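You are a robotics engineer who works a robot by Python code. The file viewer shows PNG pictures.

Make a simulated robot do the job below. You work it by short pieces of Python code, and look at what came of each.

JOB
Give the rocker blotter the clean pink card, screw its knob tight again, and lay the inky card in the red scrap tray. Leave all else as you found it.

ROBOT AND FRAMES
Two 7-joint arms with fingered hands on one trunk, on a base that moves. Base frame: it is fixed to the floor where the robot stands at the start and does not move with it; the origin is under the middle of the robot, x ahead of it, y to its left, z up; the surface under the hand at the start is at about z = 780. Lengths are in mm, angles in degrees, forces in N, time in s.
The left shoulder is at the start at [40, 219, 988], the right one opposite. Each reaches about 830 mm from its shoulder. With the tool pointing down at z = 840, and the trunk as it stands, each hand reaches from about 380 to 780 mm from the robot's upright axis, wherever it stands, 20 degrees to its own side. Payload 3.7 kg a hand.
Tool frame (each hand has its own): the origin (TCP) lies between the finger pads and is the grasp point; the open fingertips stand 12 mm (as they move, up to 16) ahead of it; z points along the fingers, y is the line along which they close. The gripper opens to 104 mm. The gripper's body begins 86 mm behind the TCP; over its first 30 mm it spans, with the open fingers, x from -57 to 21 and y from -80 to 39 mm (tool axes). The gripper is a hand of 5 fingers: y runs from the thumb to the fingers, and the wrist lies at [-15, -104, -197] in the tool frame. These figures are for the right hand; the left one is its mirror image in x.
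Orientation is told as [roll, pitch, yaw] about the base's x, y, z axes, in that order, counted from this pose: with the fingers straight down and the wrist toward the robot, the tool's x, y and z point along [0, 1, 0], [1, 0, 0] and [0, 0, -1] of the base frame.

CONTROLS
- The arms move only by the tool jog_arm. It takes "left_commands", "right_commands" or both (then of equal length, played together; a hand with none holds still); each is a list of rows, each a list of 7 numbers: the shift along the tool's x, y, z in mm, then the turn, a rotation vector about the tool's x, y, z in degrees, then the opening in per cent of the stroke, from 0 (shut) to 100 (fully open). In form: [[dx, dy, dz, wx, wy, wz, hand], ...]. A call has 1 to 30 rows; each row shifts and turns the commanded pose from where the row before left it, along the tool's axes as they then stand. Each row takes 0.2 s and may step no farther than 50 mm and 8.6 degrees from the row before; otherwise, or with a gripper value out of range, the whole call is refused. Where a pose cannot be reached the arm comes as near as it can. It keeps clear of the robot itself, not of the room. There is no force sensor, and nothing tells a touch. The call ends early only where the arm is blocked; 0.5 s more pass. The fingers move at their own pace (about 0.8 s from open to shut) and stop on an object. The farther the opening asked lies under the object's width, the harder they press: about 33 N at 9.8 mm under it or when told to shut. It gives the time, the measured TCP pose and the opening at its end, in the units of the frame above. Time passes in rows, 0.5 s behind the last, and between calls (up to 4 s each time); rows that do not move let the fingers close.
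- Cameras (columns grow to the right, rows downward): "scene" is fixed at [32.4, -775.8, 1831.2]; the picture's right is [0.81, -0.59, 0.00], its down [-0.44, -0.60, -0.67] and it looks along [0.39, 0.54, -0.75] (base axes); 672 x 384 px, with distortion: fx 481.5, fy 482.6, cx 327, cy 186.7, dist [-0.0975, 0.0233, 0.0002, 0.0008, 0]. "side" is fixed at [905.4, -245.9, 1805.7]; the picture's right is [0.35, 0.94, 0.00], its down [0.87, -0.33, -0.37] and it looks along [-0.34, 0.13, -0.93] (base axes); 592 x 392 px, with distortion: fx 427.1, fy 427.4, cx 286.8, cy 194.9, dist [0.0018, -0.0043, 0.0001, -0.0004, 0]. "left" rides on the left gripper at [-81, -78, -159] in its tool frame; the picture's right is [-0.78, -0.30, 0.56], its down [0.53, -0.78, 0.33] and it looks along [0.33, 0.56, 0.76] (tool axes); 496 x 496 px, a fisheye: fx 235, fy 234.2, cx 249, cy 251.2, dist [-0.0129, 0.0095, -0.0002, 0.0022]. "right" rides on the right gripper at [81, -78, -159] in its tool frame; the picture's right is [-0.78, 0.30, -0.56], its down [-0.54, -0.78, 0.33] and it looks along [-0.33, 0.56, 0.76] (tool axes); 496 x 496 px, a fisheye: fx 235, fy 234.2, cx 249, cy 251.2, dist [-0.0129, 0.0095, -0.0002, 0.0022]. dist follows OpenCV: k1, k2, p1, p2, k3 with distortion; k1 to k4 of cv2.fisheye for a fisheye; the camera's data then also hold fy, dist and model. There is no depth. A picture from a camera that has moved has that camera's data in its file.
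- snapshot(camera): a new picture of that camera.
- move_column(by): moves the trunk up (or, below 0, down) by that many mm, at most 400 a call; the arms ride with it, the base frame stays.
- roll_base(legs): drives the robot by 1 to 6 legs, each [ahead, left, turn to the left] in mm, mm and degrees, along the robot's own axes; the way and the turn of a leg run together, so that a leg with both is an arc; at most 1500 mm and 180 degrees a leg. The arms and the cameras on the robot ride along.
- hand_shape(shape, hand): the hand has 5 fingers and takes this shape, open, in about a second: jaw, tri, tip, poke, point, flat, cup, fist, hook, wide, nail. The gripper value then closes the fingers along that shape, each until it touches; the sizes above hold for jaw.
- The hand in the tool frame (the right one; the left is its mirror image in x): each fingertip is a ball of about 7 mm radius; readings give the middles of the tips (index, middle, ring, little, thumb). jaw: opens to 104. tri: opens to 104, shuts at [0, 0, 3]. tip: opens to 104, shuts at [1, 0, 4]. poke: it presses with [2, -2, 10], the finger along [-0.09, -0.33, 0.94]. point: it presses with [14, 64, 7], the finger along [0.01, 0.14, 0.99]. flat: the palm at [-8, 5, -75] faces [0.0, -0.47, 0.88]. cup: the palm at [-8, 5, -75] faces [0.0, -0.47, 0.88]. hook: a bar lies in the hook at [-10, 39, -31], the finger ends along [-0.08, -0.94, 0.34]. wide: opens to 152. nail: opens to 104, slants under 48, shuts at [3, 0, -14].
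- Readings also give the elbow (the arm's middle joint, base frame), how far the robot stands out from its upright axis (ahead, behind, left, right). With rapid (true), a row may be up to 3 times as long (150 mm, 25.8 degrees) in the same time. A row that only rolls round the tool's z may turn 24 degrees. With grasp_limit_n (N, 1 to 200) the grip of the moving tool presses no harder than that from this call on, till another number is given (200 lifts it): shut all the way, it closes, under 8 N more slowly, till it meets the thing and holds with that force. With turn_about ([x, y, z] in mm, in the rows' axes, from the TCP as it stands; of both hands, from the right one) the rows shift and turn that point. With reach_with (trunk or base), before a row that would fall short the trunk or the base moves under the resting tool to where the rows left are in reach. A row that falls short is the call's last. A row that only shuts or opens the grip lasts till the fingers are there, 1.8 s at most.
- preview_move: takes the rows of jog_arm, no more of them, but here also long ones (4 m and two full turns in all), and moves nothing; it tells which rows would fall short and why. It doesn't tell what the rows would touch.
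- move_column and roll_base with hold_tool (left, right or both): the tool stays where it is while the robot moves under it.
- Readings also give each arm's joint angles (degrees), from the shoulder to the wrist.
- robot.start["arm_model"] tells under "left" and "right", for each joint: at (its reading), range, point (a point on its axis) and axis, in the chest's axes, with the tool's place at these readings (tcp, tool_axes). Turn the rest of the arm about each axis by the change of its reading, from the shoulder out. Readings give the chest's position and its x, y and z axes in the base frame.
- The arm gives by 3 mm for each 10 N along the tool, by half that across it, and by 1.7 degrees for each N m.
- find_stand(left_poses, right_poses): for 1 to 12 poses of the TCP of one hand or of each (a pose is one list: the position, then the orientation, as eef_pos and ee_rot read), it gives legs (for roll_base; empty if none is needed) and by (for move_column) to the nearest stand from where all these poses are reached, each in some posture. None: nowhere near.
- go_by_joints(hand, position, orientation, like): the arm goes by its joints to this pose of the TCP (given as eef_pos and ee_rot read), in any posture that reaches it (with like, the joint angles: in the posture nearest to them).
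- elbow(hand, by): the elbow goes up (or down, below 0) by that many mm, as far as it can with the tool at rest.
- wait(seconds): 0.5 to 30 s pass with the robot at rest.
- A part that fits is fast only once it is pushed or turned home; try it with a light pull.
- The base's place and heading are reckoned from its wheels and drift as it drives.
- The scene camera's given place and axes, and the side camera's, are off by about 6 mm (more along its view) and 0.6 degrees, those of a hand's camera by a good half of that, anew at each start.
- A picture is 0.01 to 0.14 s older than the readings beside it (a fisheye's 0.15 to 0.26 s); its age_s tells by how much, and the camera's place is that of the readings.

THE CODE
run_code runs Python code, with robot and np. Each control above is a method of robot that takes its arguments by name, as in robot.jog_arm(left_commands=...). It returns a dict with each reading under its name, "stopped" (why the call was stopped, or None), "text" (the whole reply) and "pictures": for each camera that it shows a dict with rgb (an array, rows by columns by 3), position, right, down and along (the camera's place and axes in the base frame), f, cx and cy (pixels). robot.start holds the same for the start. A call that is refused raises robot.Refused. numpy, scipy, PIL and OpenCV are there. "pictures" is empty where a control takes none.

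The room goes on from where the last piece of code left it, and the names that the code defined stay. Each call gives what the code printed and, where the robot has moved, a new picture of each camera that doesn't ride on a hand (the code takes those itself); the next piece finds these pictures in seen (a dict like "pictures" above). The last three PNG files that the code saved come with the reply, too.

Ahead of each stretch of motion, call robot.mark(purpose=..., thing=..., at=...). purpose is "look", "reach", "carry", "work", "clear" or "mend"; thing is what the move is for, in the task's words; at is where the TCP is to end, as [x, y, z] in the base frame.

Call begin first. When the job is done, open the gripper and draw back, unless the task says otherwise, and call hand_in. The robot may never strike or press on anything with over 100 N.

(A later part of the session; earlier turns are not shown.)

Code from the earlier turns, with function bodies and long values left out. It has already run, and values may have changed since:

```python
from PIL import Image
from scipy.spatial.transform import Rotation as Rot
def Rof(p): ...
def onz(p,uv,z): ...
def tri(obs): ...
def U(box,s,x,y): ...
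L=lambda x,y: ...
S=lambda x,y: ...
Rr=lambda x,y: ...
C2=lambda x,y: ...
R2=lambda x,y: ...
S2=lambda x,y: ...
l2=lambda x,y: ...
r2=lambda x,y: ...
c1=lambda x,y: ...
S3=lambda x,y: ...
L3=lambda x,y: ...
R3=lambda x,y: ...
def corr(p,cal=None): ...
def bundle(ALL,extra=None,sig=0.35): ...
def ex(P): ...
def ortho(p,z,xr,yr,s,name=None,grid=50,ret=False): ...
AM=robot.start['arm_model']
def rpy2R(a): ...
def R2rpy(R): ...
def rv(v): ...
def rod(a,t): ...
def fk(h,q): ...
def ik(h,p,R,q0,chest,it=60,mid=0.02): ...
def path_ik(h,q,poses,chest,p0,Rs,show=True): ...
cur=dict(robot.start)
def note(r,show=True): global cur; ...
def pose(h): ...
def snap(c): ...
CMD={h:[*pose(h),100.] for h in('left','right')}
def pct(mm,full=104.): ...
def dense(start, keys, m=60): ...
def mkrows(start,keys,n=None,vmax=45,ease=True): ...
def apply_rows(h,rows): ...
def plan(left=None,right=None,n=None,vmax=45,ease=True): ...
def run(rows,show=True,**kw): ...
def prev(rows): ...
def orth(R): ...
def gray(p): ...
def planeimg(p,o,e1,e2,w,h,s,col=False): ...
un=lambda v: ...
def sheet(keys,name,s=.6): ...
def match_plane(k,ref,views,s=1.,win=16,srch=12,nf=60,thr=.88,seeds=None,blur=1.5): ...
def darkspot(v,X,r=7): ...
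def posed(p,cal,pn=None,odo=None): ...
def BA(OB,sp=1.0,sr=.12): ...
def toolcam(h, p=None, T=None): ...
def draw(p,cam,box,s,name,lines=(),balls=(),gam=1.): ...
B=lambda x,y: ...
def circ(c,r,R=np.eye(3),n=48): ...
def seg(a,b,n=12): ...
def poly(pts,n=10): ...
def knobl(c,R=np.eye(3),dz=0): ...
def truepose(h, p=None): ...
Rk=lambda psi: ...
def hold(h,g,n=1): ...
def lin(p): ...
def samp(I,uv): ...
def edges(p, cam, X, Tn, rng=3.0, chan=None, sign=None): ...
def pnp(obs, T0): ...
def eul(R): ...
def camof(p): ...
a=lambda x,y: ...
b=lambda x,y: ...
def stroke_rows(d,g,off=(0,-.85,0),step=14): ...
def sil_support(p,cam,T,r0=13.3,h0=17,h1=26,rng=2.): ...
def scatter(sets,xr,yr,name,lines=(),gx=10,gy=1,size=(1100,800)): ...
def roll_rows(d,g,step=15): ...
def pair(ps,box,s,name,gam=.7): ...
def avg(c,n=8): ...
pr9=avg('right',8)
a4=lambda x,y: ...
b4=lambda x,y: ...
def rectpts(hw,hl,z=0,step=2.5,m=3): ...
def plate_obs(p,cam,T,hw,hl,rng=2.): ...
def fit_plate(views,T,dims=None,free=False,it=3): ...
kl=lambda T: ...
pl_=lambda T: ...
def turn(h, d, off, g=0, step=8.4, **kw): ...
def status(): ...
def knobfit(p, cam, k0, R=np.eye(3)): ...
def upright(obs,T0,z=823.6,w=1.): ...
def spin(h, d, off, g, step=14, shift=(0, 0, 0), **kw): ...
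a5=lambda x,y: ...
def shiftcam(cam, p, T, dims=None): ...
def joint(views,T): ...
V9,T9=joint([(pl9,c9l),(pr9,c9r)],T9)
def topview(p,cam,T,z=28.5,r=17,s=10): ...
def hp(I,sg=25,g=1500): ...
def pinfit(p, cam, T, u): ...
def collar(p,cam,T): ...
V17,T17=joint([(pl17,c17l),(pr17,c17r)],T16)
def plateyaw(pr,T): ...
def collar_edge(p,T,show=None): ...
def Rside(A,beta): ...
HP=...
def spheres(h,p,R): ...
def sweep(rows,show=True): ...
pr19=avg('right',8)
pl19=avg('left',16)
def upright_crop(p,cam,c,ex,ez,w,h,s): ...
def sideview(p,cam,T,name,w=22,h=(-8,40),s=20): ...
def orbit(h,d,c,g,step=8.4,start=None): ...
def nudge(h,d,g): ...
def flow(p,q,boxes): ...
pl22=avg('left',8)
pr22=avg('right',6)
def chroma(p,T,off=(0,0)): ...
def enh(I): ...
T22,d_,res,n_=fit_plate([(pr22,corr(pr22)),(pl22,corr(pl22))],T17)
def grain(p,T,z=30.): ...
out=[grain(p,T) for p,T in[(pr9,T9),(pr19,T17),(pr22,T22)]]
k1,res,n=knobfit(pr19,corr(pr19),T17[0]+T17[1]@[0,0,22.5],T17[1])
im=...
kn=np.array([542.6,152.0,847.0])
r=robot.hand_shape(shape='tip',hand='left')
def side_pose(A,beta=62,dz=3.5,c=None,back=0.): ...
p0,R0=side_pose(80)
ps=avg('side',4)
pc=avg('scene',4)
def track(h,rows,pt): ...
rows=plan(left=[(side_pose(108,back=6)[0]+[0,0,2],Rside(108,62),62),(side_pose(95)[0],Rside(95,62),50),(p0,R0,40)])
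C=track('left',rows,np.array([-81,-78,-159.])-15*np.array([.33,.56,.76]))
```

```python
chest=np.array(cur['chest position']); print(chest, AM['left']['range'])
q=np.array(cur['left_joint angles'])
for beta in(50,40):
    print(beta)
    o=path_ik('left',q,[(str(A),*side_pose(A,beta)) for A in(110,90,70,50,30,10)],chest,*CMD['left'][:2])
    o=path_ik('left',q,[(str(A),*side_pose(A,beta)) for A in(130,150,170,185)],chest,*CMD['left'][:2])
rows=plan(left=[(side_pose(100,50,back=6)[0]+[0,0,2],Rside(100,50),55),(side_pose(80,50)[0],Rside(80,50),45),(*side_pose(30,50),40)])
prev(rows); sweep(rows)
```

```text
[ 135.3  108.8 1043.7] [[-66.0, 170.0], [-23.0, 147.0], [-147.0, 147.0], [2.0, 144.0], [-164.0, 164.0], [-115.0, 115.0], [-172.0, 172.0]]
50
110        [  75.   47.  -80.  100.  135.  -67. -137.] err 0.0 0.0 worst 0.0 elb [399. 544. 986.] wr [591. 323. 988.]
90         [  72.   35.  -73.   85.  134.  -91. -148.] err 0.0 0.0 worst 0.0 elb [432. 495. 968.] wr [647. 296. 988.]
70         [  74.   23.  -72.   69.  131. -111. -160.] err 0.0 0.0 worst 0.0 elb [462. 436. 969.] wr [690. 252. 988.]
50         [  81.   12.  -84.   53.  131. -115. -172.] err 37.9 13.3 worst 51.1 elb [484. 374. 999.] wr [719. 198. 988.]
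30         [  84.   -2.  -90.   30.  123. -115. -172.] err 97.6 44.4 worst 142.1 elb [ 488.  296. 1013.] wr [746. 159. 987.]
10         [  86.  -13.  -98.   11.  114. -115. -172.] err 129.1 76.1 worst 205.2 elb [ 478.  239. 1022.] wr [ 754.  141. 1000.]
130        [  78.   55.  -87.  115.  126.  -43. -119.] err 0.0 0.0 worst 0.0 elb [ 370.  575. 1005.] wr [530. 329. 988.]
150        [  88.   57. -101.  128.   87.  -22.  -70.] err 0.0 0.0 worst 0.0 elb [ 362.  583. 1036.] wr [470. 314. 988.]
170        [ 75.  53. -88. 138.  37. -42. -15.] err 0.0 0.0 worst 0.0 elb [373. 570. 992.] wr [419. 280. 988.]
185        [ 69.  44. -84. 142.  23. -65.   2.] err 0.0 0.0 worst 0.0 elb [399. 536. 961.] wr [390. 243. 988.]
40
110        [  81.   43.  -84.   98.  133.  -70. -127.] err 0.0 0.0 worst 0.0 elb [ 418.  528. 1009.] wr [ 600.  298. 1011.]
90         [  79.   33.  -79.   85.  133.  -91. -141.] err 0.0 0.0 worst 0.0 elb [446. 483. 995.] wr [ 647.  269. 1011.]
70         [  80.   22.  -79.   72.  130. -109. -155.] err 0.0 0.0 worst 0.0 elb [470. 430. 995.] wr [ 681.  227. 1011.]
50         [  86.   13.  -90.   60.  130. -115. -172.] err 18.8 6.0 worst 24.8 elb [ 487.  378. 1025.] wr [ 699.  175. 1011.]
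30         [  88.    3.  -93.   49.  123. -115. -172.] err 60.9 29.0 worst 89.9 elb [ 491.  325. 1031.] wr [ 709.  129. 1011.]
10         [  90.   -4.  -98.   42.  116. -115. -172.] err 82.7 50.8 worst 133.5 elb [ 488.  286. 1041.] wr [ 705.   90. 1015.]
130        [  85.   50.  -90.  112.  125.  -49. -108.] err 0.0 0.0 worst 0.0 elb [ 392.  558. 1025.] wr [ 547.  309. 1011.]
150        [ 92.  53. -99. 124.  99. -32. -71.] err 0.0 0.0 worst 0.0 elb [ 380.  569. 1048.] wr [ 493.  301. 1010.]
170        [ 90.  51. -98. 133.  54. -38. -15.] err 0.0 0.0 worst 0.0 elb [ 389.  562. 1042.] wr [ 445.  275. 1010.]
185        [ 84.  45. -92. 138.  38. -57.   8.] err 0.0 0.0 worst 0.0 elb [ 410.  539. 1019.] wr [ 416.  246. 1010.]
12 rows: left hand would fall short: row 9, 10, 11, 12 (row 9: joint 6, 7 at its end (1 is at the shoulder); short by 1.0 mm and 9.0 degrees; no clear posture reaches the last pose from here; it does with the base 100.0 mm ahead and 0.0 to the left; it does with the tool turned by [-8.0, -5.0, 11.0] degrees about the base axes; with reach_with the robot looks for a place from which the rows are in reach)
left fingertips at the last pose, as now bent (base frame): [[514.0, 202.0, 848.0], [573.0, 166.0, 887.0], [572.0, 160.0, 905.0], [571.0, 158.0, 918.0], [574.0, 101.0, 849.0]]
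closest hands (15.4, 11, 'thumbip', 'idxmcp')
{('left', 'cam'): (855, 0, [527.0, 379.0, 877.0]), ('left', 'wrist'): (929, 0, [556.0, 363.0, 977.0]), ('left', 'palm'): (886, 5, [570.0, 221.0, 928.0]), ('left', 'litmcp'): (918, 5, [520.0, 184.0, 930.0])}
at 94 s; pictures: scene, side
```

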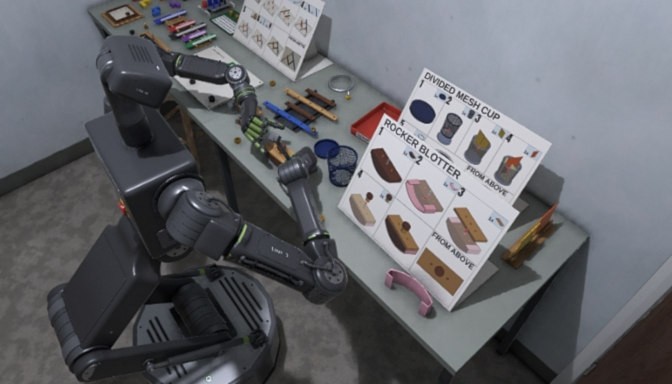

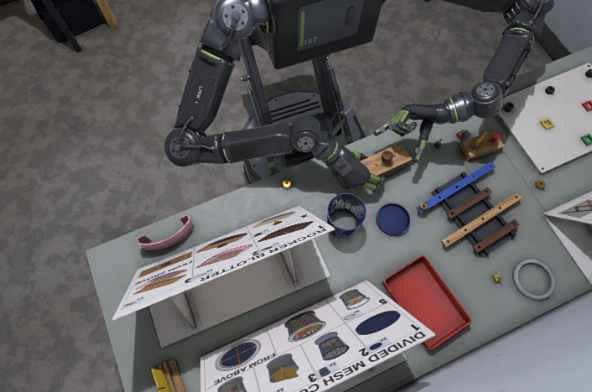

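```python
rows=plan(left=[(side_pose(115,52,back=10)[0]+[0,0,2],Rside(115,52),65),(side_pose(100,50)[0],Rside(100,50),50),(*side_pose(70,50),38)])
C=track('left',rows,np.array([-84,-84,-170.])); print(C.round(0)); print(np.round(rows['left'],1))
print([round(np.linalg.norm(c-[578,397,min(c[2],878)])) for c in C])
sweep(rows)
run(rows); status()
pl23=avg('left',4); pr23=avg('right',4)
T23,d_,res,n_=fit_plate([(pr23,corr(pr23))],T22); print(T23[0].round(1),np.round(eul(T23[1]),1),res,n_,(T23[0]+T23[1]@[0,0,22.5]).round(1))
p,R=pose('left'); tips=[p+R@np.array(cur['left_fingertips'][i]) for i in(0,4)]; print(np.round(tips,1),np.mean(tips,0).round(1))
im=[np.array(draw(p,corr(p),bx,4,None,lines=pl_(T23)+kl(T23),balls=[(tips[0],6.3),(tips[1],7.7)],gam=.7)) for p,bx in[(pl23,(180,210,360,380)),(pr23,(120,200,320,370))]]
Image.fromarray(np.hstack(im)).save('/tmp/b.png')
```

```text
[[507. 383. 871.]
 [520. 375. 882.]
 [542. 364. 895.]
 [572. 357. 894.]
 [601. 348. 894.]
 [627. 339. 894.]
 [652. 325. 894.]
 [675. 308. 894.]
 [685. 299. 894.]]
[[ 1.1  0.1  9.8 -1.8 -4.3  1.2 85.1]
 [ 0.8 -0.2 11.2 -3.6 -5.9  2.5 63.5]
 [-0.9 -0.4  7.4 -6.1 -1.   4.9 55.6]
 [-0.4 -0.7  2.3 -6.1 -0.7  5.  49.1]
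 [ 0.1 -0.5  0.1 -6.1  0.   5.1 45.9]
 [ 0.  -0.4  0.  -6.1  0.   5.1 42.8]
 [-0.  -0.2 -0.  -6.1 -0.   5.1 39.6]
 [-0.  -0.  -0.  -3.   0.   2.5 38. ]]
[72, 62, 52, 44, 56, 78, 105, 132, 146]
closest hands (25.2, 7, 'tipT', 'idxpip')
{('left', 'cam'): (860, 0, [520.0, 375.0, 882.0]), ('left', 'wrist'): (932, 0, [551.0, 358.0, 980.0]), ('left', 'palm'): (886, 3, [543.0, 226.0, 928.0]), ('left', 'litmcp'): (918, 3, [509.0, 174.0, 930.0])}
t 97.9 stopped: None
  left [543.2, 154.9, 850.5] [50.4, 0.0, 159.9] open 34.0 q [  79.   25.  -81.   70.  137. -108. -164.]
  right [549.3, 116.6, 806.6] [42.0, 0.2, 7.0] open 38.6 q [  46.   41.  -62.  126. -142.   57.  -95.]
  err left [-0.3  0.4  1.3] [ 12.   55.5 161.7]
 t 97.9 psi 159.9 Lerr [-0.3  0.4  1.3] [ 12.   55.5 161.7] Rerr [ 0.6  0.7 -0.4] [ 11.9 -31.4 168.1]
    L [[-1.8, 19.5, 3.2], [8.6, -3.7, -49.0], [25.4, -7.2, -57.2], [-1.4, -21.1, 2.4]] R [[9.4, 30.0, 3.5], [-9.1, 29.6, 3.7], [1.1, -33.5, 3.0]]
[544.3 153.5 823.1] [-0.1 -0.5  6.7] 0.09294119802494882 89 [544.1 153.5 845.6]
[[560.4 145.1 849.6]
 [524.4 163.3 845.1]] [542.4 154.2 847.3]
at 98 s; pictures: scene, side, b.png
```

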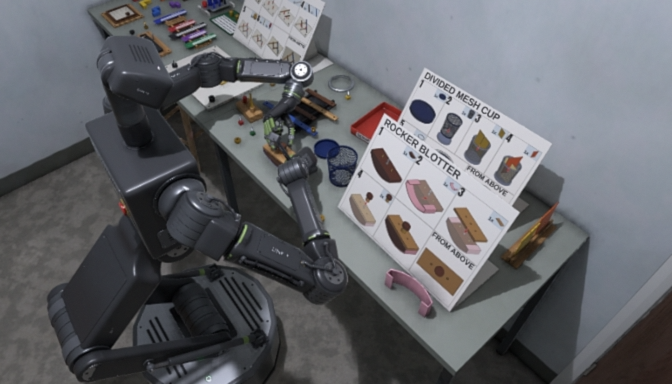

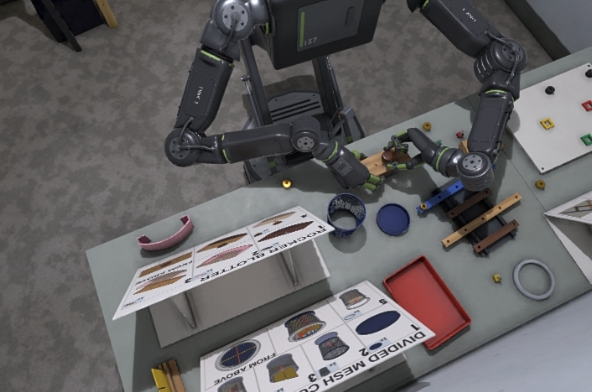

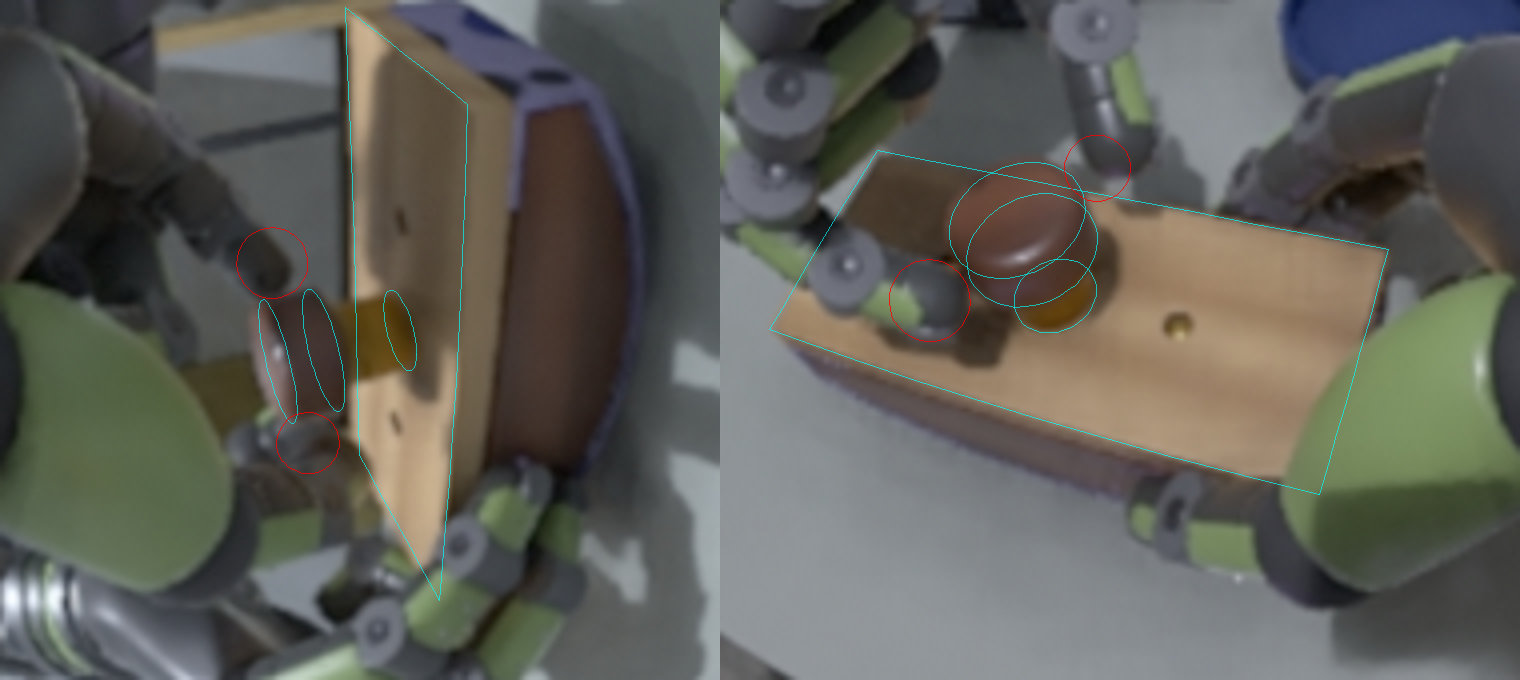

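```python
C=np.array([[0,1,0],[1,0,0],[0,0,-1.]])
status()
def tipsw(h,idx=(0,4)):
    p_,R_=pose(h); return [p_+R_@np.array(cur[h+'_fingertips'][i]) for i in idx]
tips=tipsw('left'); print(np.round(tips,1),np.mean(tips,0).round(1))
TL,d_,res,n_=fit_plate([(pl23,corr(pl23))],T23); print(TL[0].round(1),np.round(eul(TL[1]),1),res,n_,(TL[0]+TL[1]@[0,0,22.5]).round(1))
im=[np.array(draw(p,corr(p),bx,5,None,lines=pl_(T_)+kl(T_),balls=[(tips[0],6.3),(tips[1],7.7)],gam=.6)) for p,bx,T_ in[(pl23,(200,230,340,370),TL),(pr23,(140,200,280,340),T23)]]
Image.fromarray(np.hstack(im)).save('/tmp/b.png')
```

```text
 t 97.9 psi 159.9 Lerr [-0.3  0.4  1.3] [ 12.   55.5 161.7] Rerr [ 0.6  0.7 -0.4] [ 11.9 -31.4 168.1]
    L [[-1.8, 19.5, 3.2], [8.6, -3.7, -49.0], [25.4, -7.2, -57.2], [-1.4, -21.1, 2.4]] R [[9.4, 30.0, 3.5], [-9.1, 29.6, 3.7], [1.1, -33.5, 3.0]]
[[560.4 145.1 849.6]
 [524.4 163.3 845.1]] [542.4 154.2 847.3]
[544.8 153.5 823.9] [-0.5  0.3  4. ] 0.11364051366706106 95 [544.9 153.7 846.4]
at 98 s; pictures: b.png
```

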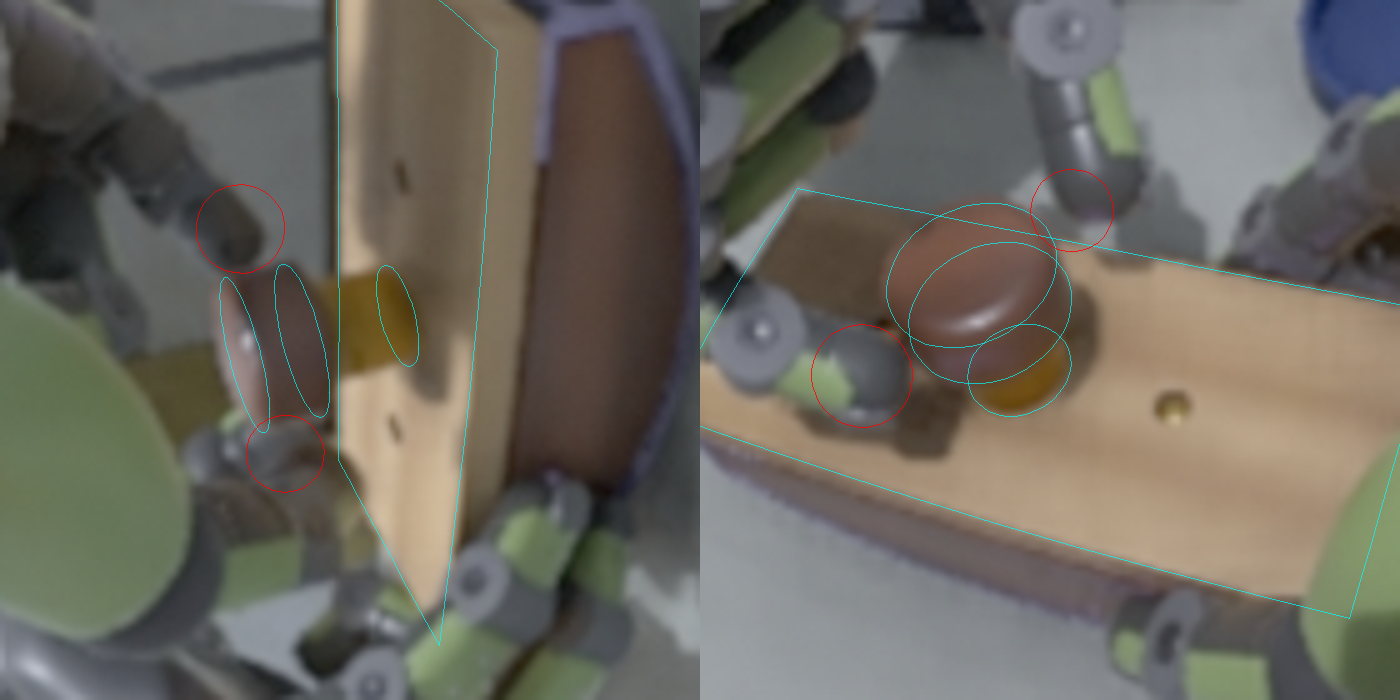

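```python
R0=np.array([[0,1,0],[1,0,0],[0,0,-1.]])
def rpy2R(a,_R=R0.copy()): return Rot.from_euler('xyz',a,degrees=True).as_matrix()@_R
def R2rpy(R,_R=R0.copy()): return Rot.from_matrix(R@_R.T).as_euler('xyz',degrees=True)
status()
tips=tipsw('left'); print(np.round(tips,1),np.mean(tips,0).round(1))
im=[np.array(draw(p,corr(p),bx,5,None,lines=pl_(T_)+kl(T_),balls=[(tips[0],6.3),(tips[1],7.7)],gam=.6)) for p,bx,T_ in[(pl23,(200,230,340,370),TL),(pr23,(140,200,280,340),T23)]]
Image.fromarray(np.hstack(im)).save('/tmp/b.png')
import types
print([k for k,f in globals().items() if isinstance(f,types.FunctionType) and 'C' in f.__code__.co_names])
```

```text
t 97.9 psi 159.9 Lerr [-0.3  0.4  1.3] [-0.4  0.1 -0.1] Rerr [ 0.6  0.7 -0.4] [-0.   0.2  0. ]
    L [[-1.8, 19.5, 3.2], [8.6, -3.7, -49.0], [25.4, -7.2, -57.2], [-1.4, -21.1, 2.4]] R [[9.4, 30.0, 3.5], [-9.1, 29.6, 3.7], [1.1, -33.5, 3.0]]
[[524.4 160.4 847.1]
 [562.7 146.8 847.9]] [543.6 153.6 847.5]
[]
at 98 s; pictures: b.png
```

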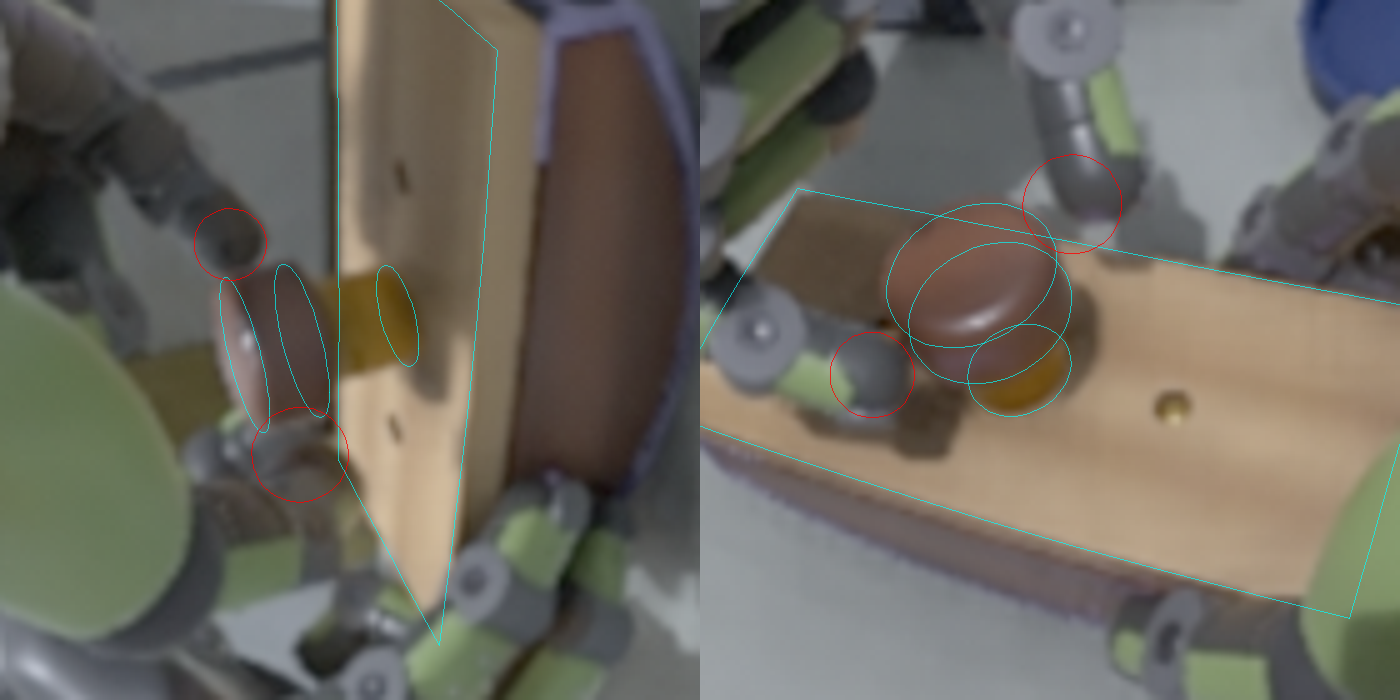

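```python
kn=np.array([544.0,153.2,846.2])
robot.mark(purpose='work',thing='knob',at=side_pose(175,50)[0].tolist())
d=side_pose(70,50,dz=3)[0]-CMD['left'][0]; print(d)
rows=nudge('left',d*[1,1,1],30)+hold('left',0,1)
run({'left':rows},show=False,grasp_limit_n=25); status()
run({'left':orbit('left',34,kn,0,step=8.5)},show=False); status()
pr24=avg('right',2); pl24=avg('left',2)
tips=tipsw('left')
im=[np.array(draw(p,corr(p),bx,5,None,lines=pl_(T_)+kl(T_),balls=[(tips[0],6.3),(tips[1],7.7)],gam=.6)) for p,bx,T_ in[(pl24,(200,230,340,370),TL),(pr24,(140,200,280,340),T23)]]
Image.fromarray(np.hstack(im)).save('/tmp/b.png')
g=grain(pr24,T23); print(g[:2]); Image.fromarray(g[2]).save('/tmp/a.png')
```

```text
[ 1.3  0.8 -1.1]
 t 100.3 psi 160.2 Lerr [1.2 0.5 1.4] [-0.4 -0.1  0.2] Rerr [0.5 0.8 0. ] [0.1 0.2 0.1]
    L [[-0.2, 17.7, 4.0], [8.8, -3.2, -58.2], [24.9, -5.6, -64.1], [-0.1, -16.2, 1.4]] R [[9.4, 30.0, 3.5], [-9.1, 29.6, 3.7], [1.1, -33.5, 3.0]]
 t 101.6 psi -166.1 Lerr [0.7 1.7 1.7] [-0.1 -0.1 -0.1] Rerr [0.6 0.9 0. ] [-0.   0.1  0.1]
    L [[-0.5, 17.9, 3.6], [9.0, -2.2, -58.5], [25.4, -4.9, -66.9], [1.9, -17.9, 3.7]] R [[9.4, 30.0, 3.5], [-7.7, 30.2, 3.7], [0.1, -32.2, 2.9]]
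(272, np.float64(0.39279558621136285))
at 102 s; pictures: scene, side, b.png, a.png
```

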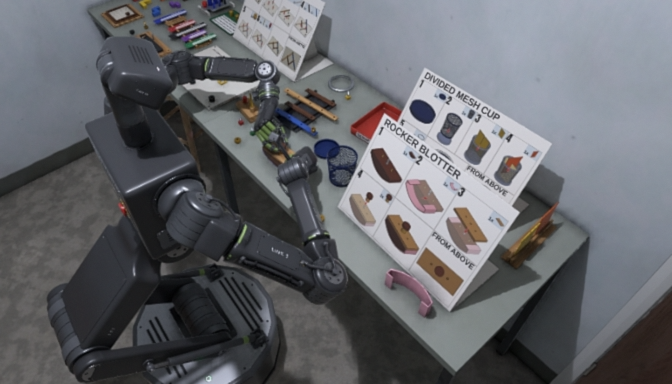

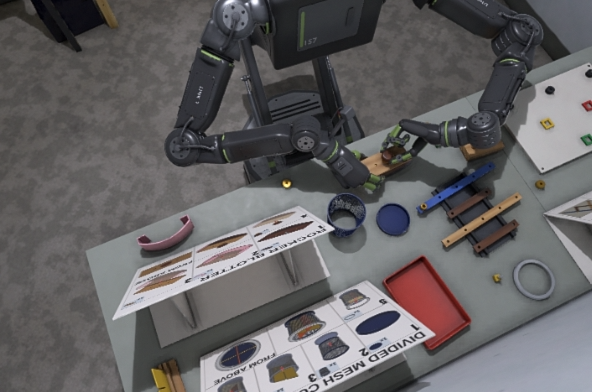

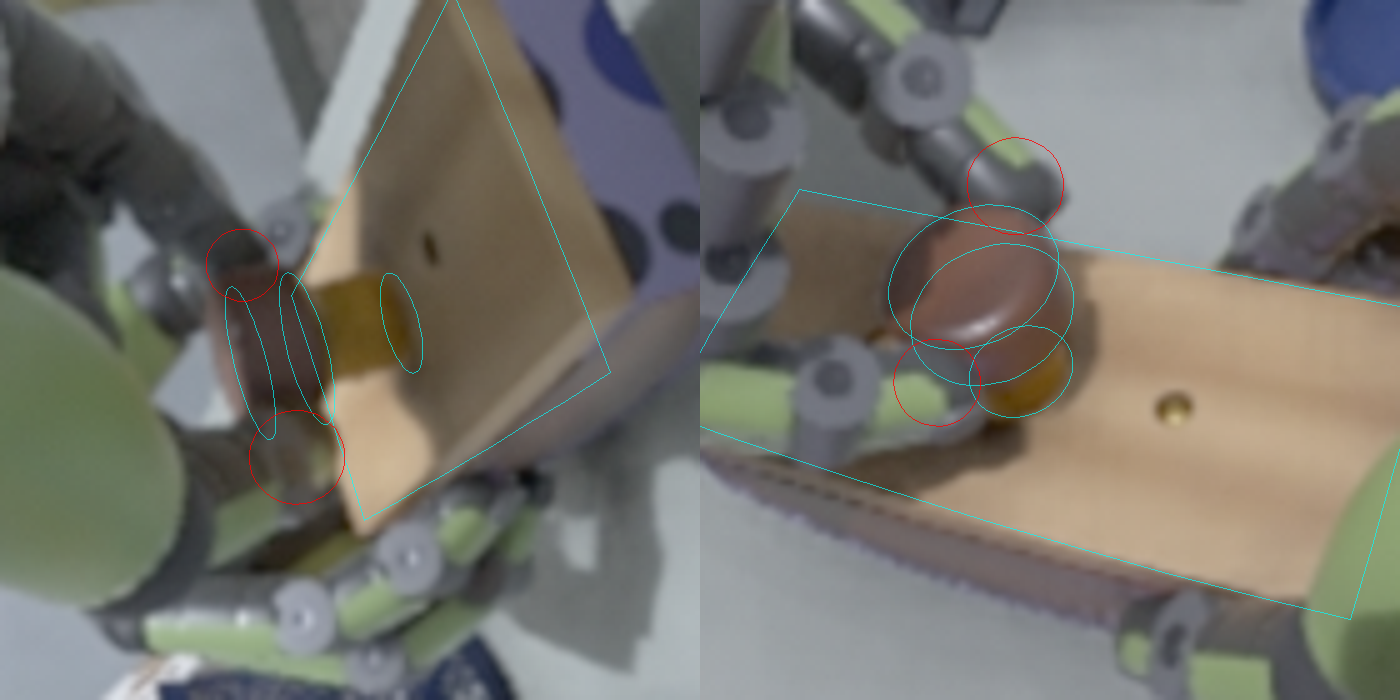

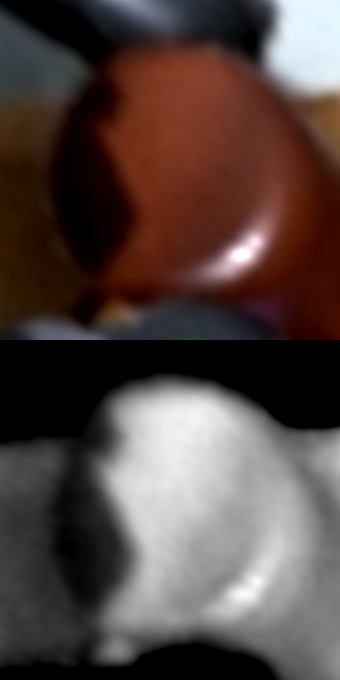

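```python
rows={'left':orbit('left',68,kn+[0,0,0],0,step=8.5)}
sweep(rows)
run(rows,show=False); status(); print(np.round(cur['left_joint angles']))
pr25=avg('right',2); pl25=avg('left',3)
tips=tipsw('left')
im=[np.array(draw(p,corr(p),bx,5,None,gam=.6)) for p,bx,T_ in[(pl25,(200,230,340,370),TL),(pr25,(140,200,280,340),T23)]]
Image.fromarray(np.hstack(im)).save('/tmp/b.png')
sideview(pl25,corr(pl25),TL,'/tmp/a.png',w=30,h=(-15,42),s=12)
```

```text
closest hands (17.6, 7, 'idxpip', 'thenar')
{('left', 'cam'): (871, 0, [550.0, 358.0, 893.0]), ('left', 'wrist'): (938, 0, [585.0, 326.0, 986.0]), ('left', 'palm'): (885, 0, [525.0, 225.0, 927.0]), ('left', 'litmcp'): (917, 0, [506.0, 165.0, 929.0])}
 t 103.6 psi -98.3 Lerr [-0.3  0.7  2.2] [-0.4  0.2 -0.3] Rerr [ 0.5  0.9 -0.6] [-0.   0.1  0.1]
    L [[-0.5, 17.9, 3.6], [9.0, -2.2, -58.5], [25.4, -4.9, -66.9], [0.4, -16.6, 1.5]] R [[9.4, 30.0, 3.5], [-7.7, 30.2, 3.7], [0.1, -32.2, 2.9]]
[ 69.  53. -81. 139.  37. -46. -16.]
at 104 s; pictures: scene, side, b.png, a.png
```

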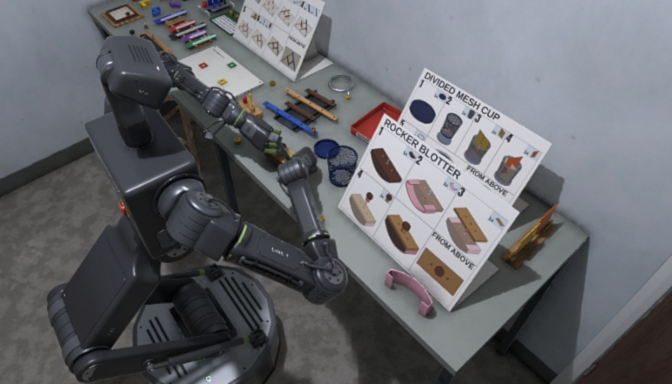

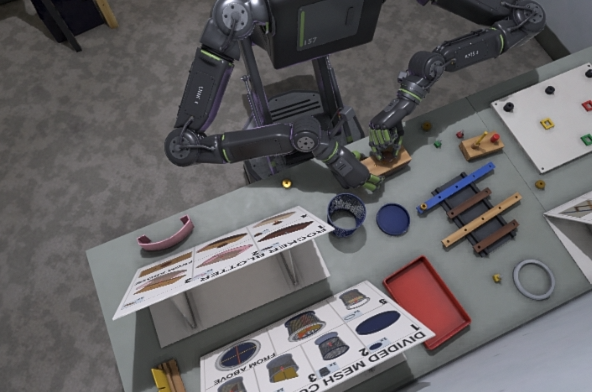

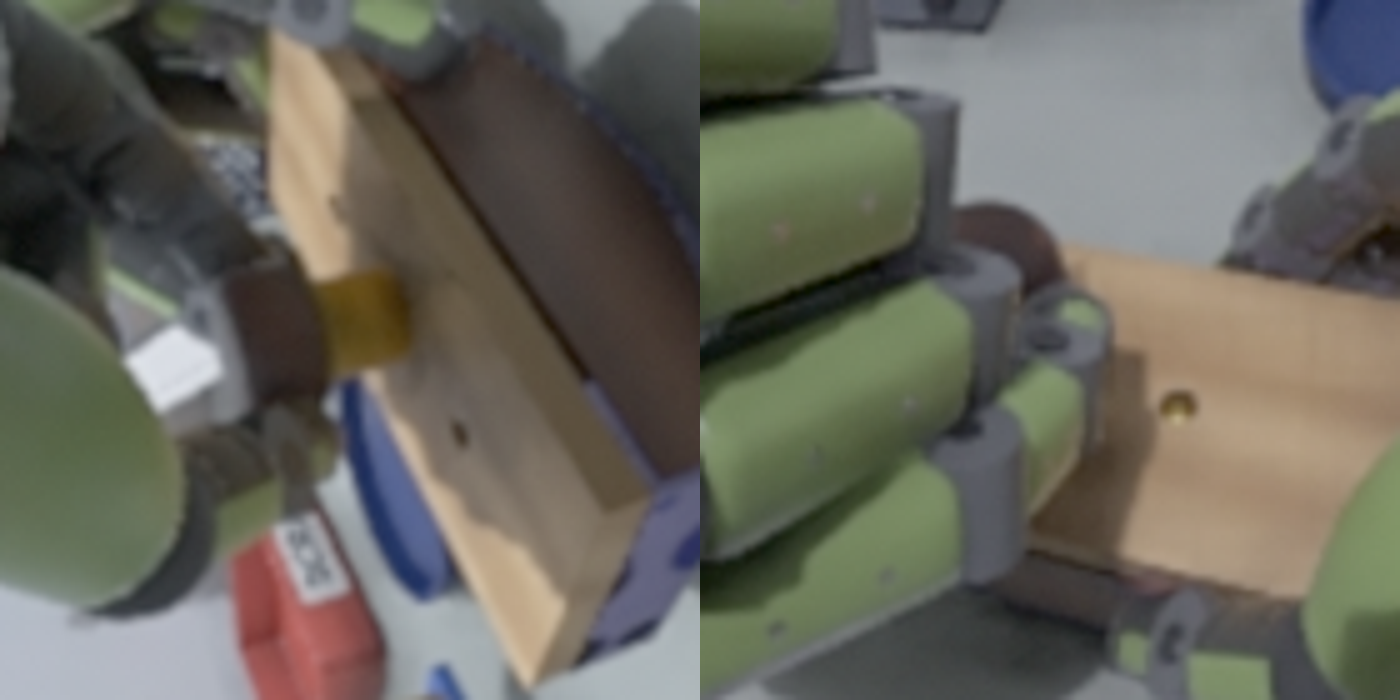

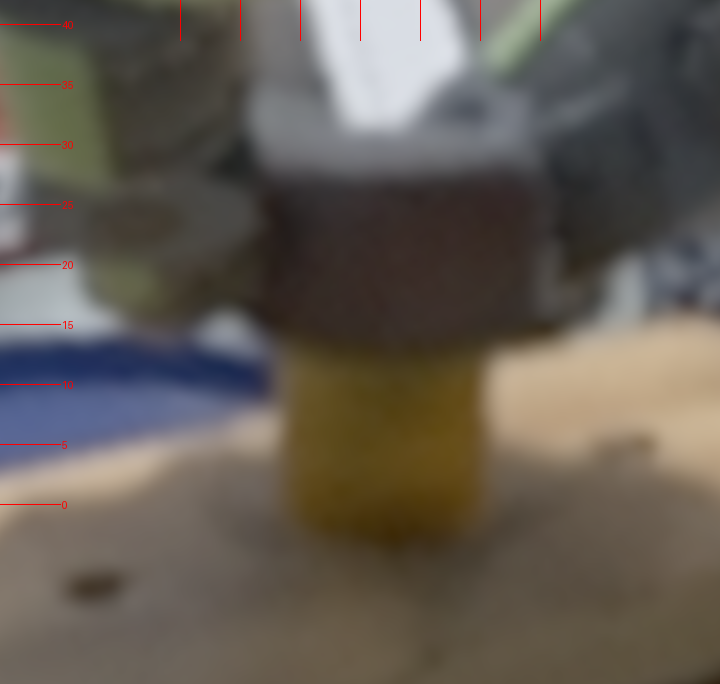

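```python
q=np.array(cur['left_joint angles']); chest=np.array(cur['chest position'])
def clr(pL,RL,pR=None,RR=None):
    SL=spheres('left',pL,RL); SR=spheres('right',*(CMD['right'][:2] if pR is None else (pR,RR)))
    return min((round(float(np.linalg.norm(c-c2)-r-r2),1),k,k2) for k,(c,r) in SL.items() for k2,(c2,r2) in SR.items())
for beta in(25,10,0):
    print(beta)
    o=path_ik('left',q,[(str(A),*side_pose(A,beta)) for A in(170,130,90,70,55,40)],chest,*CMD['left'][:2])
    o=path_ik('left',q,[(str(A),*side_pose(A,beta)) for A in(190,220,240,260,280)],chest,*CMD['left'][:2])
    print([(A,clr(*side_pose(A,beta))) for A in range(40,290,20)])
```

```text
25
170        [ 83.  47. -83. 124.  82. -50. -31.] err 0.0 0.0 worst 0.0 elb [ 401.  547. 1016.] wr [ 492.  268. 1034.]
130        [ 79.  41. -77. 104. 117. -69. -91.] err 0.0 0.0 worst 0.0 elb [ 422.  521. 1000.] wr [ 578.  275. 1035.]
90         [  81.   26.  -77.   82.  125.  -99. -127.] err 0.0 0.0 worst 0.0 elb [ 464.  450. 1001.] wr [ 648.  224. 1035.]
70         [  85.   19.  -83.   74.  125. -111. -145.] err 0.0 0.0 worst 0.0 elb [ 479.  410. 1017.] wr [ 666.  184. 1035.]
55         [  90.   13.  -93.   69.  127. -115. -161.] err 0.0 0.0 worst 0.0 elb [ 487.  381. 1045.] wr [ 670.  152. 1035.]
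40         [  94.    8.  -99.   66.  125. -115. -172.] err 13.0 5.3 worst 18.3 elb [ 490.  352. 1063.] wr [ 666.  119. 1035.]
190        [ 76.  43. -76. 130.  59. -64.   1.] err 0.0 0.0 worst 0.0 elb [412. 530. 987.] wr [ 456.  244. 1034.]
220        [ 77.  31. -79. 132.  42. -90.  37.] err 0.0 0.0 worst 0.0 elb [448. 475. 984.] wr [ 422.  187. 1034.]
240        [  81.   23.  -84.  128.   42. -104.   57.] err 0.0 0.0 worst 0.0 elb [ 471.  430. 1001.] wr [ 418.  144. 1034.]
260        [  90.   15.  -91.  120.   51. -112.   79.] err 0.1 0.0 worst 0.1 elb [ 485.  389. 1041.] wr [ 429.  101. 1034.]
280        [ 100.    8. -101.  110.   68. -111.  100.] err 0.1 0.0 worst 0.1 elb [ 486.  350. 1096.] wr [ 454.   65. 1034.]
[(40, (18.4, 'thumbip', 'idxmcp')), (60, (23.1, 'tipT', 'idxpip')), (80, (27.5, 'tipT', 'tipI')), (100, (33.3, 'tipT', 'tipI')), (120, (33.3, 'tipI', 'tipT')), (140, (27.3, 'tipI', 'thumbip')), (160, (20.8, 'idxpip', 'thenar')), (180, (13.6, 'idxpip', 'thenar')), (200, (17.4, 'idxpip', 'palm')), (220, (11.6, 'idxpip', 'idxmcp')), (240, (9.9, 'idxpip', 'idxmcp')), (260, (-0.2, 'cam', 'wrist')), (280, (-24.1, 'cam', 'wrist'))]
10
170        [ 85.  42. -83. 112. 100. -59. -37.] err 0.0 0.0 worst 0.0 elb [ 421.  526. 1022.] wr [ 542.  259. 1047.]
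130        [ 82.  32. -78.  94. 119. -82. -83.] err 0.0 0.0 worst 0.0 elb [ 451.  479. 1009.] wr [ 611.  236. 1047.]
90         [  86.   19.  -83.   78.  123. -105. -118.] err 0.0 0.0 worst 0.0 elb [ 479.  412. 1024.] wr [ 648.  173. 1047.]
70         [  91.   13.  -91.   74.  123. -111. -137.] err 0.0 0.0 worst 0.0 elb [ 487.  381. 1047.] wr [ 649.  136. 1047.]
55         [  95.   10.  -98.   73.  123. -114. -151.] err 0.0 0.0 worst 0.0 elb [ 489.  360. 1070.] wr [ 641.  110. 1047.]
40         [  99.    6. -103.   74.  121. -115. -165.] err 0.0 0.0 worst 0.0 elb [ 488.  342. 1087.] wr [ 626.   86. 1047.]
190        [ 80.  43. -77. 120.  80. -61.  -6.] err 0.0 0.0 worst 0.0 elb [ 416.  529. 1004.] wr [ 506.  252. 1047.]
220        [ 81.  39. -80. 127.  58. -74.  37.] err 0.0 0.0 worst 0.0 elb [ 431.  510. 1008.] wr [ 461.  220. 1046.]
240        [ 83.  32. -82. 128.  51. -88.  60.] err 0.0 0.0 worst 0.0 elb [ 451.  480. 1013.] wr [ 444.  188. 1046.]
260        [  87.   25.  -87.  125.   52. -101.   82.] err 0.0 0.0 worst 0.0 elb [ 469.  443. 1030.] wr [ 438.  152. 1046.]
280        [  94.   18.  -93.  119.   60. -107.  104.] err 0.0 0.0 worst 0.1 elb [ 481.  406. 1064.] wr [ 445.  115. 1046.]
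[(40, (16.6, 'thumbip', 'idxmcp')), (60, (23.1, 'tipT', 'idxpip')), (80, (27.5, 'tipT', 'tipI')), (100, (26.7, 'litpip', 'thenar')), (120, (28.0, 'litpip', 'palm')), (140, (26.9, 'litpip', 'idxmcp')), (160, (18.7, 'idxpip', 'thenar')), (180, (14.9, 'idxpip', 'thenar')), (200, (18.5, 'idxpip', 'palm')), (220, (11.5, 'idxpip', 'idxmcp')), (240, (14.0, 'idxpip', 'idxmcp')), (260, (-11.4, 'cam', 'cam')), (280, (-12.5, 'cam', 'cam'))]
0
170        [ 84.  38. -82. 103. 109. -66. -39.] err 0.0 0.0 worst 0.0 elb [ 434.  508. 1021.] wr [ 577.  253. 1047.]
130        [ 84.  26. -80.  86. 120. -90. -79.] err 0.0 0.0 worst 0.0 elb [ 466.  448. 1014.] wr [ 634.  209. 1047.]
90         [  89.   14.  -88.   74.  122. -109. -113.] err 0.0 0.0 worst 0.0 elb [ 487.  383. 1039.] wr [ 648.  138. 1047.]
70         [  95.    9.  -97.   73.  123. -112. -132.] err 0.0 0.0 worst 0.0 elb [ 489.  356. 1066.] wr [ 637.  103. 1047.]
55         [  99.    6. -103.   74.  122. -112. -146.] err 0.0 0.0 worst 0.0 elb [ 488.  339. 1089.] wr [ 621.   81. 1047.]
40         [ 103.    4. -107.   78.  119. -112. -159.] err 0.0 0.0 worst 0.0 elb [ 485.  327. 1107.] wr [ 600.   64. 1047.]
190        [ 81.  42. -78. 112.  93. -62. -12.] err 0.0 0.0 worst 0.0 elb [ 421.  524. 1008.] wr [ 541.  259. 1047.]
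220        [ 83.  43. -82. 123.  68. -64.  34.] err 0.0 0.0 worst 0.0 elb [ 420.  527. 1018.] wr [ 488.  243. 1047.]
240        [ 84.  39. -83. 127.  57. -76.  61.] err 0.0 0.0 worst 0.0 elb [ 433.  509. 1020.] wr [ 461.  218. 1047.]
260        [ 86.  32. -85. 128.  52. -91.  84.] err 0.0 0.0 worst 0.0 elb [ 452.  479. 1026.] wr [ 444.  186. 1047.]
280        [  90.   25.  -90.  125.   55. -102.  106.] err 0.0 0.0 worst 0.0 elb [ 470.  442. 1045.] wr [ 439.  150. 1047.]
[(40, (15.6, 'thumbip', 'idxmcp')), (60, (23.1, 'tipT', 'idxpip')), (80, (19.7, 'litpip', 'thenar')), (100, (19.2, 'litpip', 'thenar')), (120, (21.3, 'litpip', 'palm')), (140, (17.5, 'litpip', 'idxmcp')), (160, (17.5, 'idxpip', 'thenar')), (180, (16.4, 'idxpip', 'thenar')), (200, (19.5, 'idxpip', 'idxmcp')), (220, (11.9, 'idxpip', 'idxmcp')), (240, (17.2, 'idxpip', 'idxmcp')), (260, (5.5, 'cam', 'cam')), (280, (-13.5, 'cam', 'cam'))]
at 104 s; pictures: none, as the robot has not moved
```

```python
kn=np.array([544.2,153.4,847.2])
tgt=side_pose(55,0,dz=3.5)
robot.mark(purpose='reach',thing='knob',at=tgt[0].tolist())
rows=plan(left=[(side_pose(150,38)[0]+[0,0,2],Rside(150,38),46),(side_pose(100,15)[0]+[0,0,2],Rside(100,15),46),(*tgt,42)])
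rows['left']=hold('left',44,1)+rows['left']
sweep(rows); print(len(rows['left']))
run(rows,show=True); status()
pr26=avg('right',5); pl26=avg('left',4)
T26,d_,res,n_=fit_plate([(pr26,corr(pr26))],T23); print(T26[0].round(1),np.round(eul(T26[1]),1),res,n_,(T26[0]+T26[1]@[0,0,22.5]).round(1))
TL,d_,res,n_=fit_plate([(pl26,corr(pl26))],T26); print(TL[0].round(1),np.round(eul(TL[1]),1),res,n_,(TL[0]+TL[1]@[0,0,22.5]).round(1))
tips=tipsw('left'); print(np.round(tips,1),np.mean(tips,0).round(1))
im=[np.array(draw(p,corr(p),bx,5,None,lines=pl_(T_)+kl(T_),balls=[(tips[0],6.3),(tips[1],7.7)],gam=.6)) for p,bx,T_ in[(pl26,(200,230,340,370),TL),(pr26,(140,200,280,340),T26)]]
Image.fromarray(np.hstack(im)).save('/tmp/b.png')
g=grain(pr26,T26); print(g[:2]); Image.fromarray(g[2]).save('/tmp/a.png')
```

```text
closest hands (17.6, 0, 'idxpip', 'thenar')
{('left', 'cam'): (871, 0, [371.0, 262.0, 893.0]), ('left', 'wrist'): (938, 0, [416.0, 276.0, 986.0]), ('left', 'palm'): (885, 0, [473.0, 173.0, 927.0]), ('left', 'litmcp'): (909, 16, [493.0, 132.0, 921.0])}
17
t 108.3 stopped: None
  left [544.0, 153.9, 852.1] [0.1, 0.1, 145.1] open 43.4 q [ 100.    6. -104.   76.  123. -112. -146.]
  right [548.7, 117.6, 808.0] [42.0, 0.1, 7.1] open 38.3 q [  46.   41.  -62.  126. -142.   56.  -95.]
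  err left [-0.2  0.5  1.4] [-0.1 -0.   0.1]
 t 108.3 psi 145.1 Lerr [-0.2  0.5  1.4] [-0.1 -0.   0.1] Rerr [0.  1.7 1. ] [-0.   0.1  0.1]
    L [[-0.7, 29.3, 3.7], [8.3, -4.4, -47.4], [25.5, -6.9, -55.4], [0.1, -30.4, 3.5]] R [[8.3, 30.2, 3.9], [-9.3, 30.4, 4.1], [0.1, -32.2, 2.9]]
[542.2 152.1 822.7] [-0.3  0.2  7.5] 0.08772873118696448 46 [542.3 152.3 845.2]
[543.2 151.2 822.1] [-1.  -0.1  7.3] 0.01720134754044845 65 [543.1 151.6 844.6]
[[520.4 171.2 848.3]
 [568.9 136.4 848.7]] [544.6 153.8 848.5]
(272, np.float64(0.3690577373586699))
at 108 s; pictures: scene, side, b.png, a.png
```

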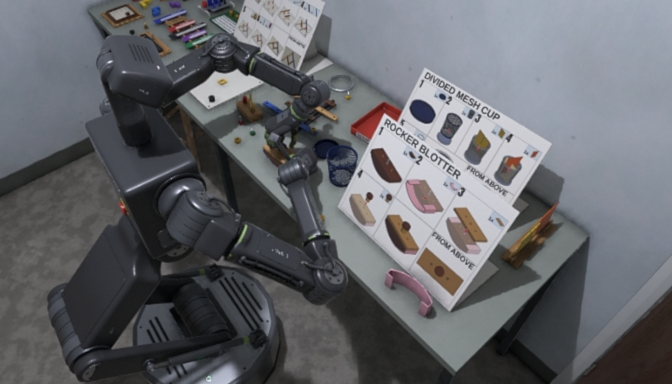

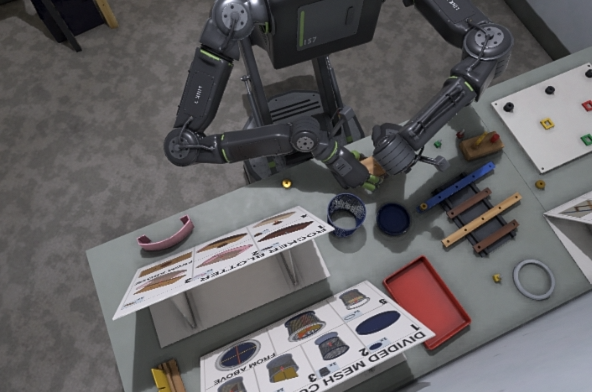

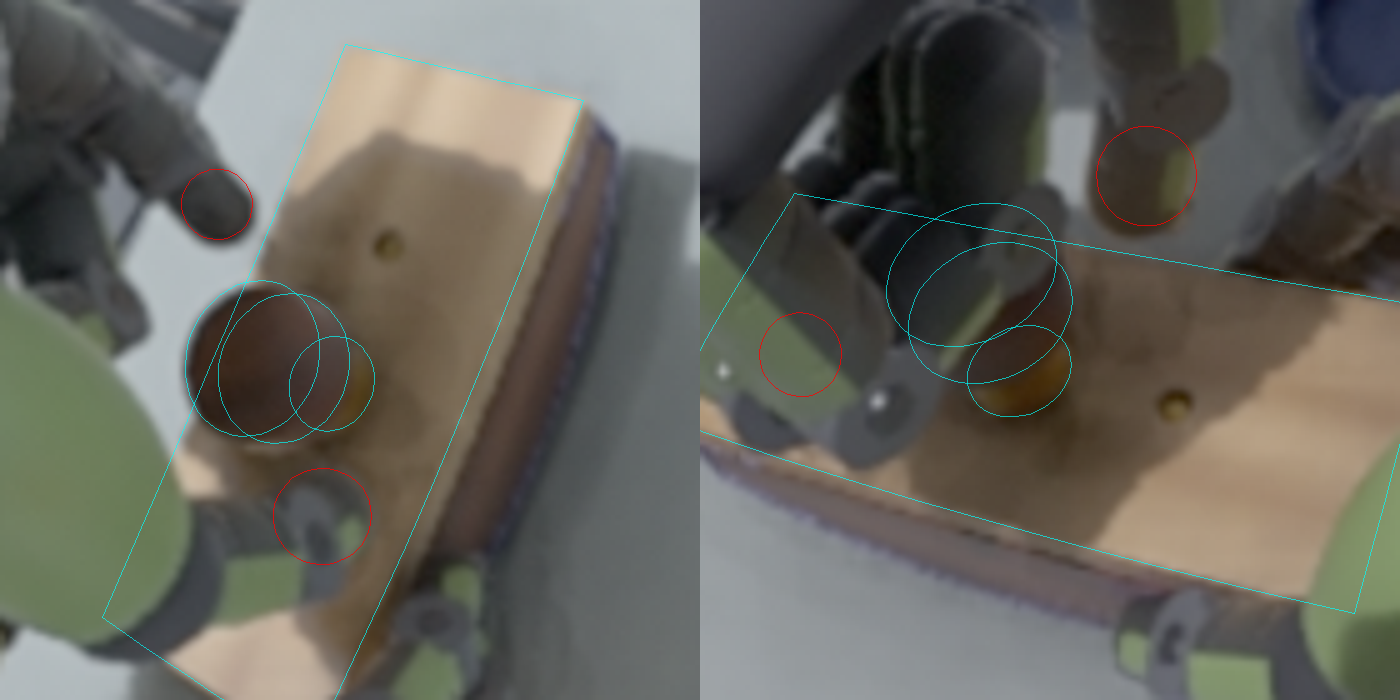

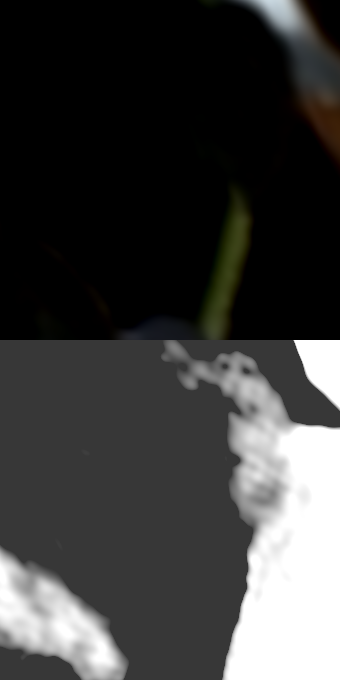

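```python
def intool(p,T):
    # pose T (found with corr(p)) expressed in the tool frame of the camera's hand
    ct=camof(p); cc=corr(p); Rc=Rof(cc); Rt=Rof(ct)
    X=ct['position']+Rt.T@(Rc@(T[0]-cc['position'])); RX=Rt.T@Rc@T[1]
    return p['T'][1].T@(X-p['T'][0]),p['T'][1].T@RX
t_,R_=intool(pl26,TL); print(t_+R_@[0,0,22.5], R_[:,2])
k1,res,n=knobfit(pl26,corr(pl26),TL[0]+TL[1]@[0,0,23.],TL[1]); print(k1,res,n, intool(pl26,(k1,TL[1]))[0])
```

```text
[ 2.7 -0.7  4.7] [-0.  0. -1.]
[544.4 151.1 845.1] 0.16322623553128981 32 [ 2.4 -2.   4.2]
at 108 s; pictures: none, as the robot has not moved
```

```python
kn=np.array([543.3,151.7,846.6])
robot.mark(purpose='work',thing='knob',at=(kn+[0,0,4.5]).tolist())
d=kn+[0,0,3.6]-CMD['left'][0]; print(d)
rows=nudge('left',d,30)+hold('left',0,1)
run({'left':rows},show=False,grasp_limit_n=12); status()
rr=roll_rows(95,0,14)
run({'left':rr},show=False); status()
pr27=avg('right',2); pl27=avg('left',2)
im=[np.array(draw(p,corr(p),bx,5,None,gam=.6)) for p,bx in[(pl27,(200,230,340,370)),(pr27,(140,200,280,340))]]
Image.fromarray(np.hstack(im)).save('/tmp/b.png')
```

```text
[-0.9 -1.7 -0.5]
 t 110.0 psi 145.1 Lerr [-0.9  2.2  0.6] [-0.   0.1  0.1] Rerr [0.3 1.5 1. ] [-0.  0.  0.]
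    L [[-0.6, 15.4, 3.6], [9.6, -4.1, -52.6], [24.7, -6.8, -59.7], [0.0, -20.3, 3.6]] R [[8.3, 30.2, 3.9], [-9.3, 30.4, 4.1], [0.1, -32.2, 2.9]]
 t 112.0 psi -119.8 Lerr [-0.8 -0.6  1.8] [-0.4  0.1  0.2] Rerr [ 0.5  1.5 -0.7] [-0.   0.1  0. ]
    L [[-0.5, 14.9, 3.8], [7.6, -4.0, -58.8], [24.9, -4.6, -64.9], [-1.0, -18.2, 3.3]] R [[8.3, 30.2, 3.9], [-9.3, 30.4, 4.1], [0.1, -32.2, 2.9]]
at 112 s; pictures: scene, side, b.png
```

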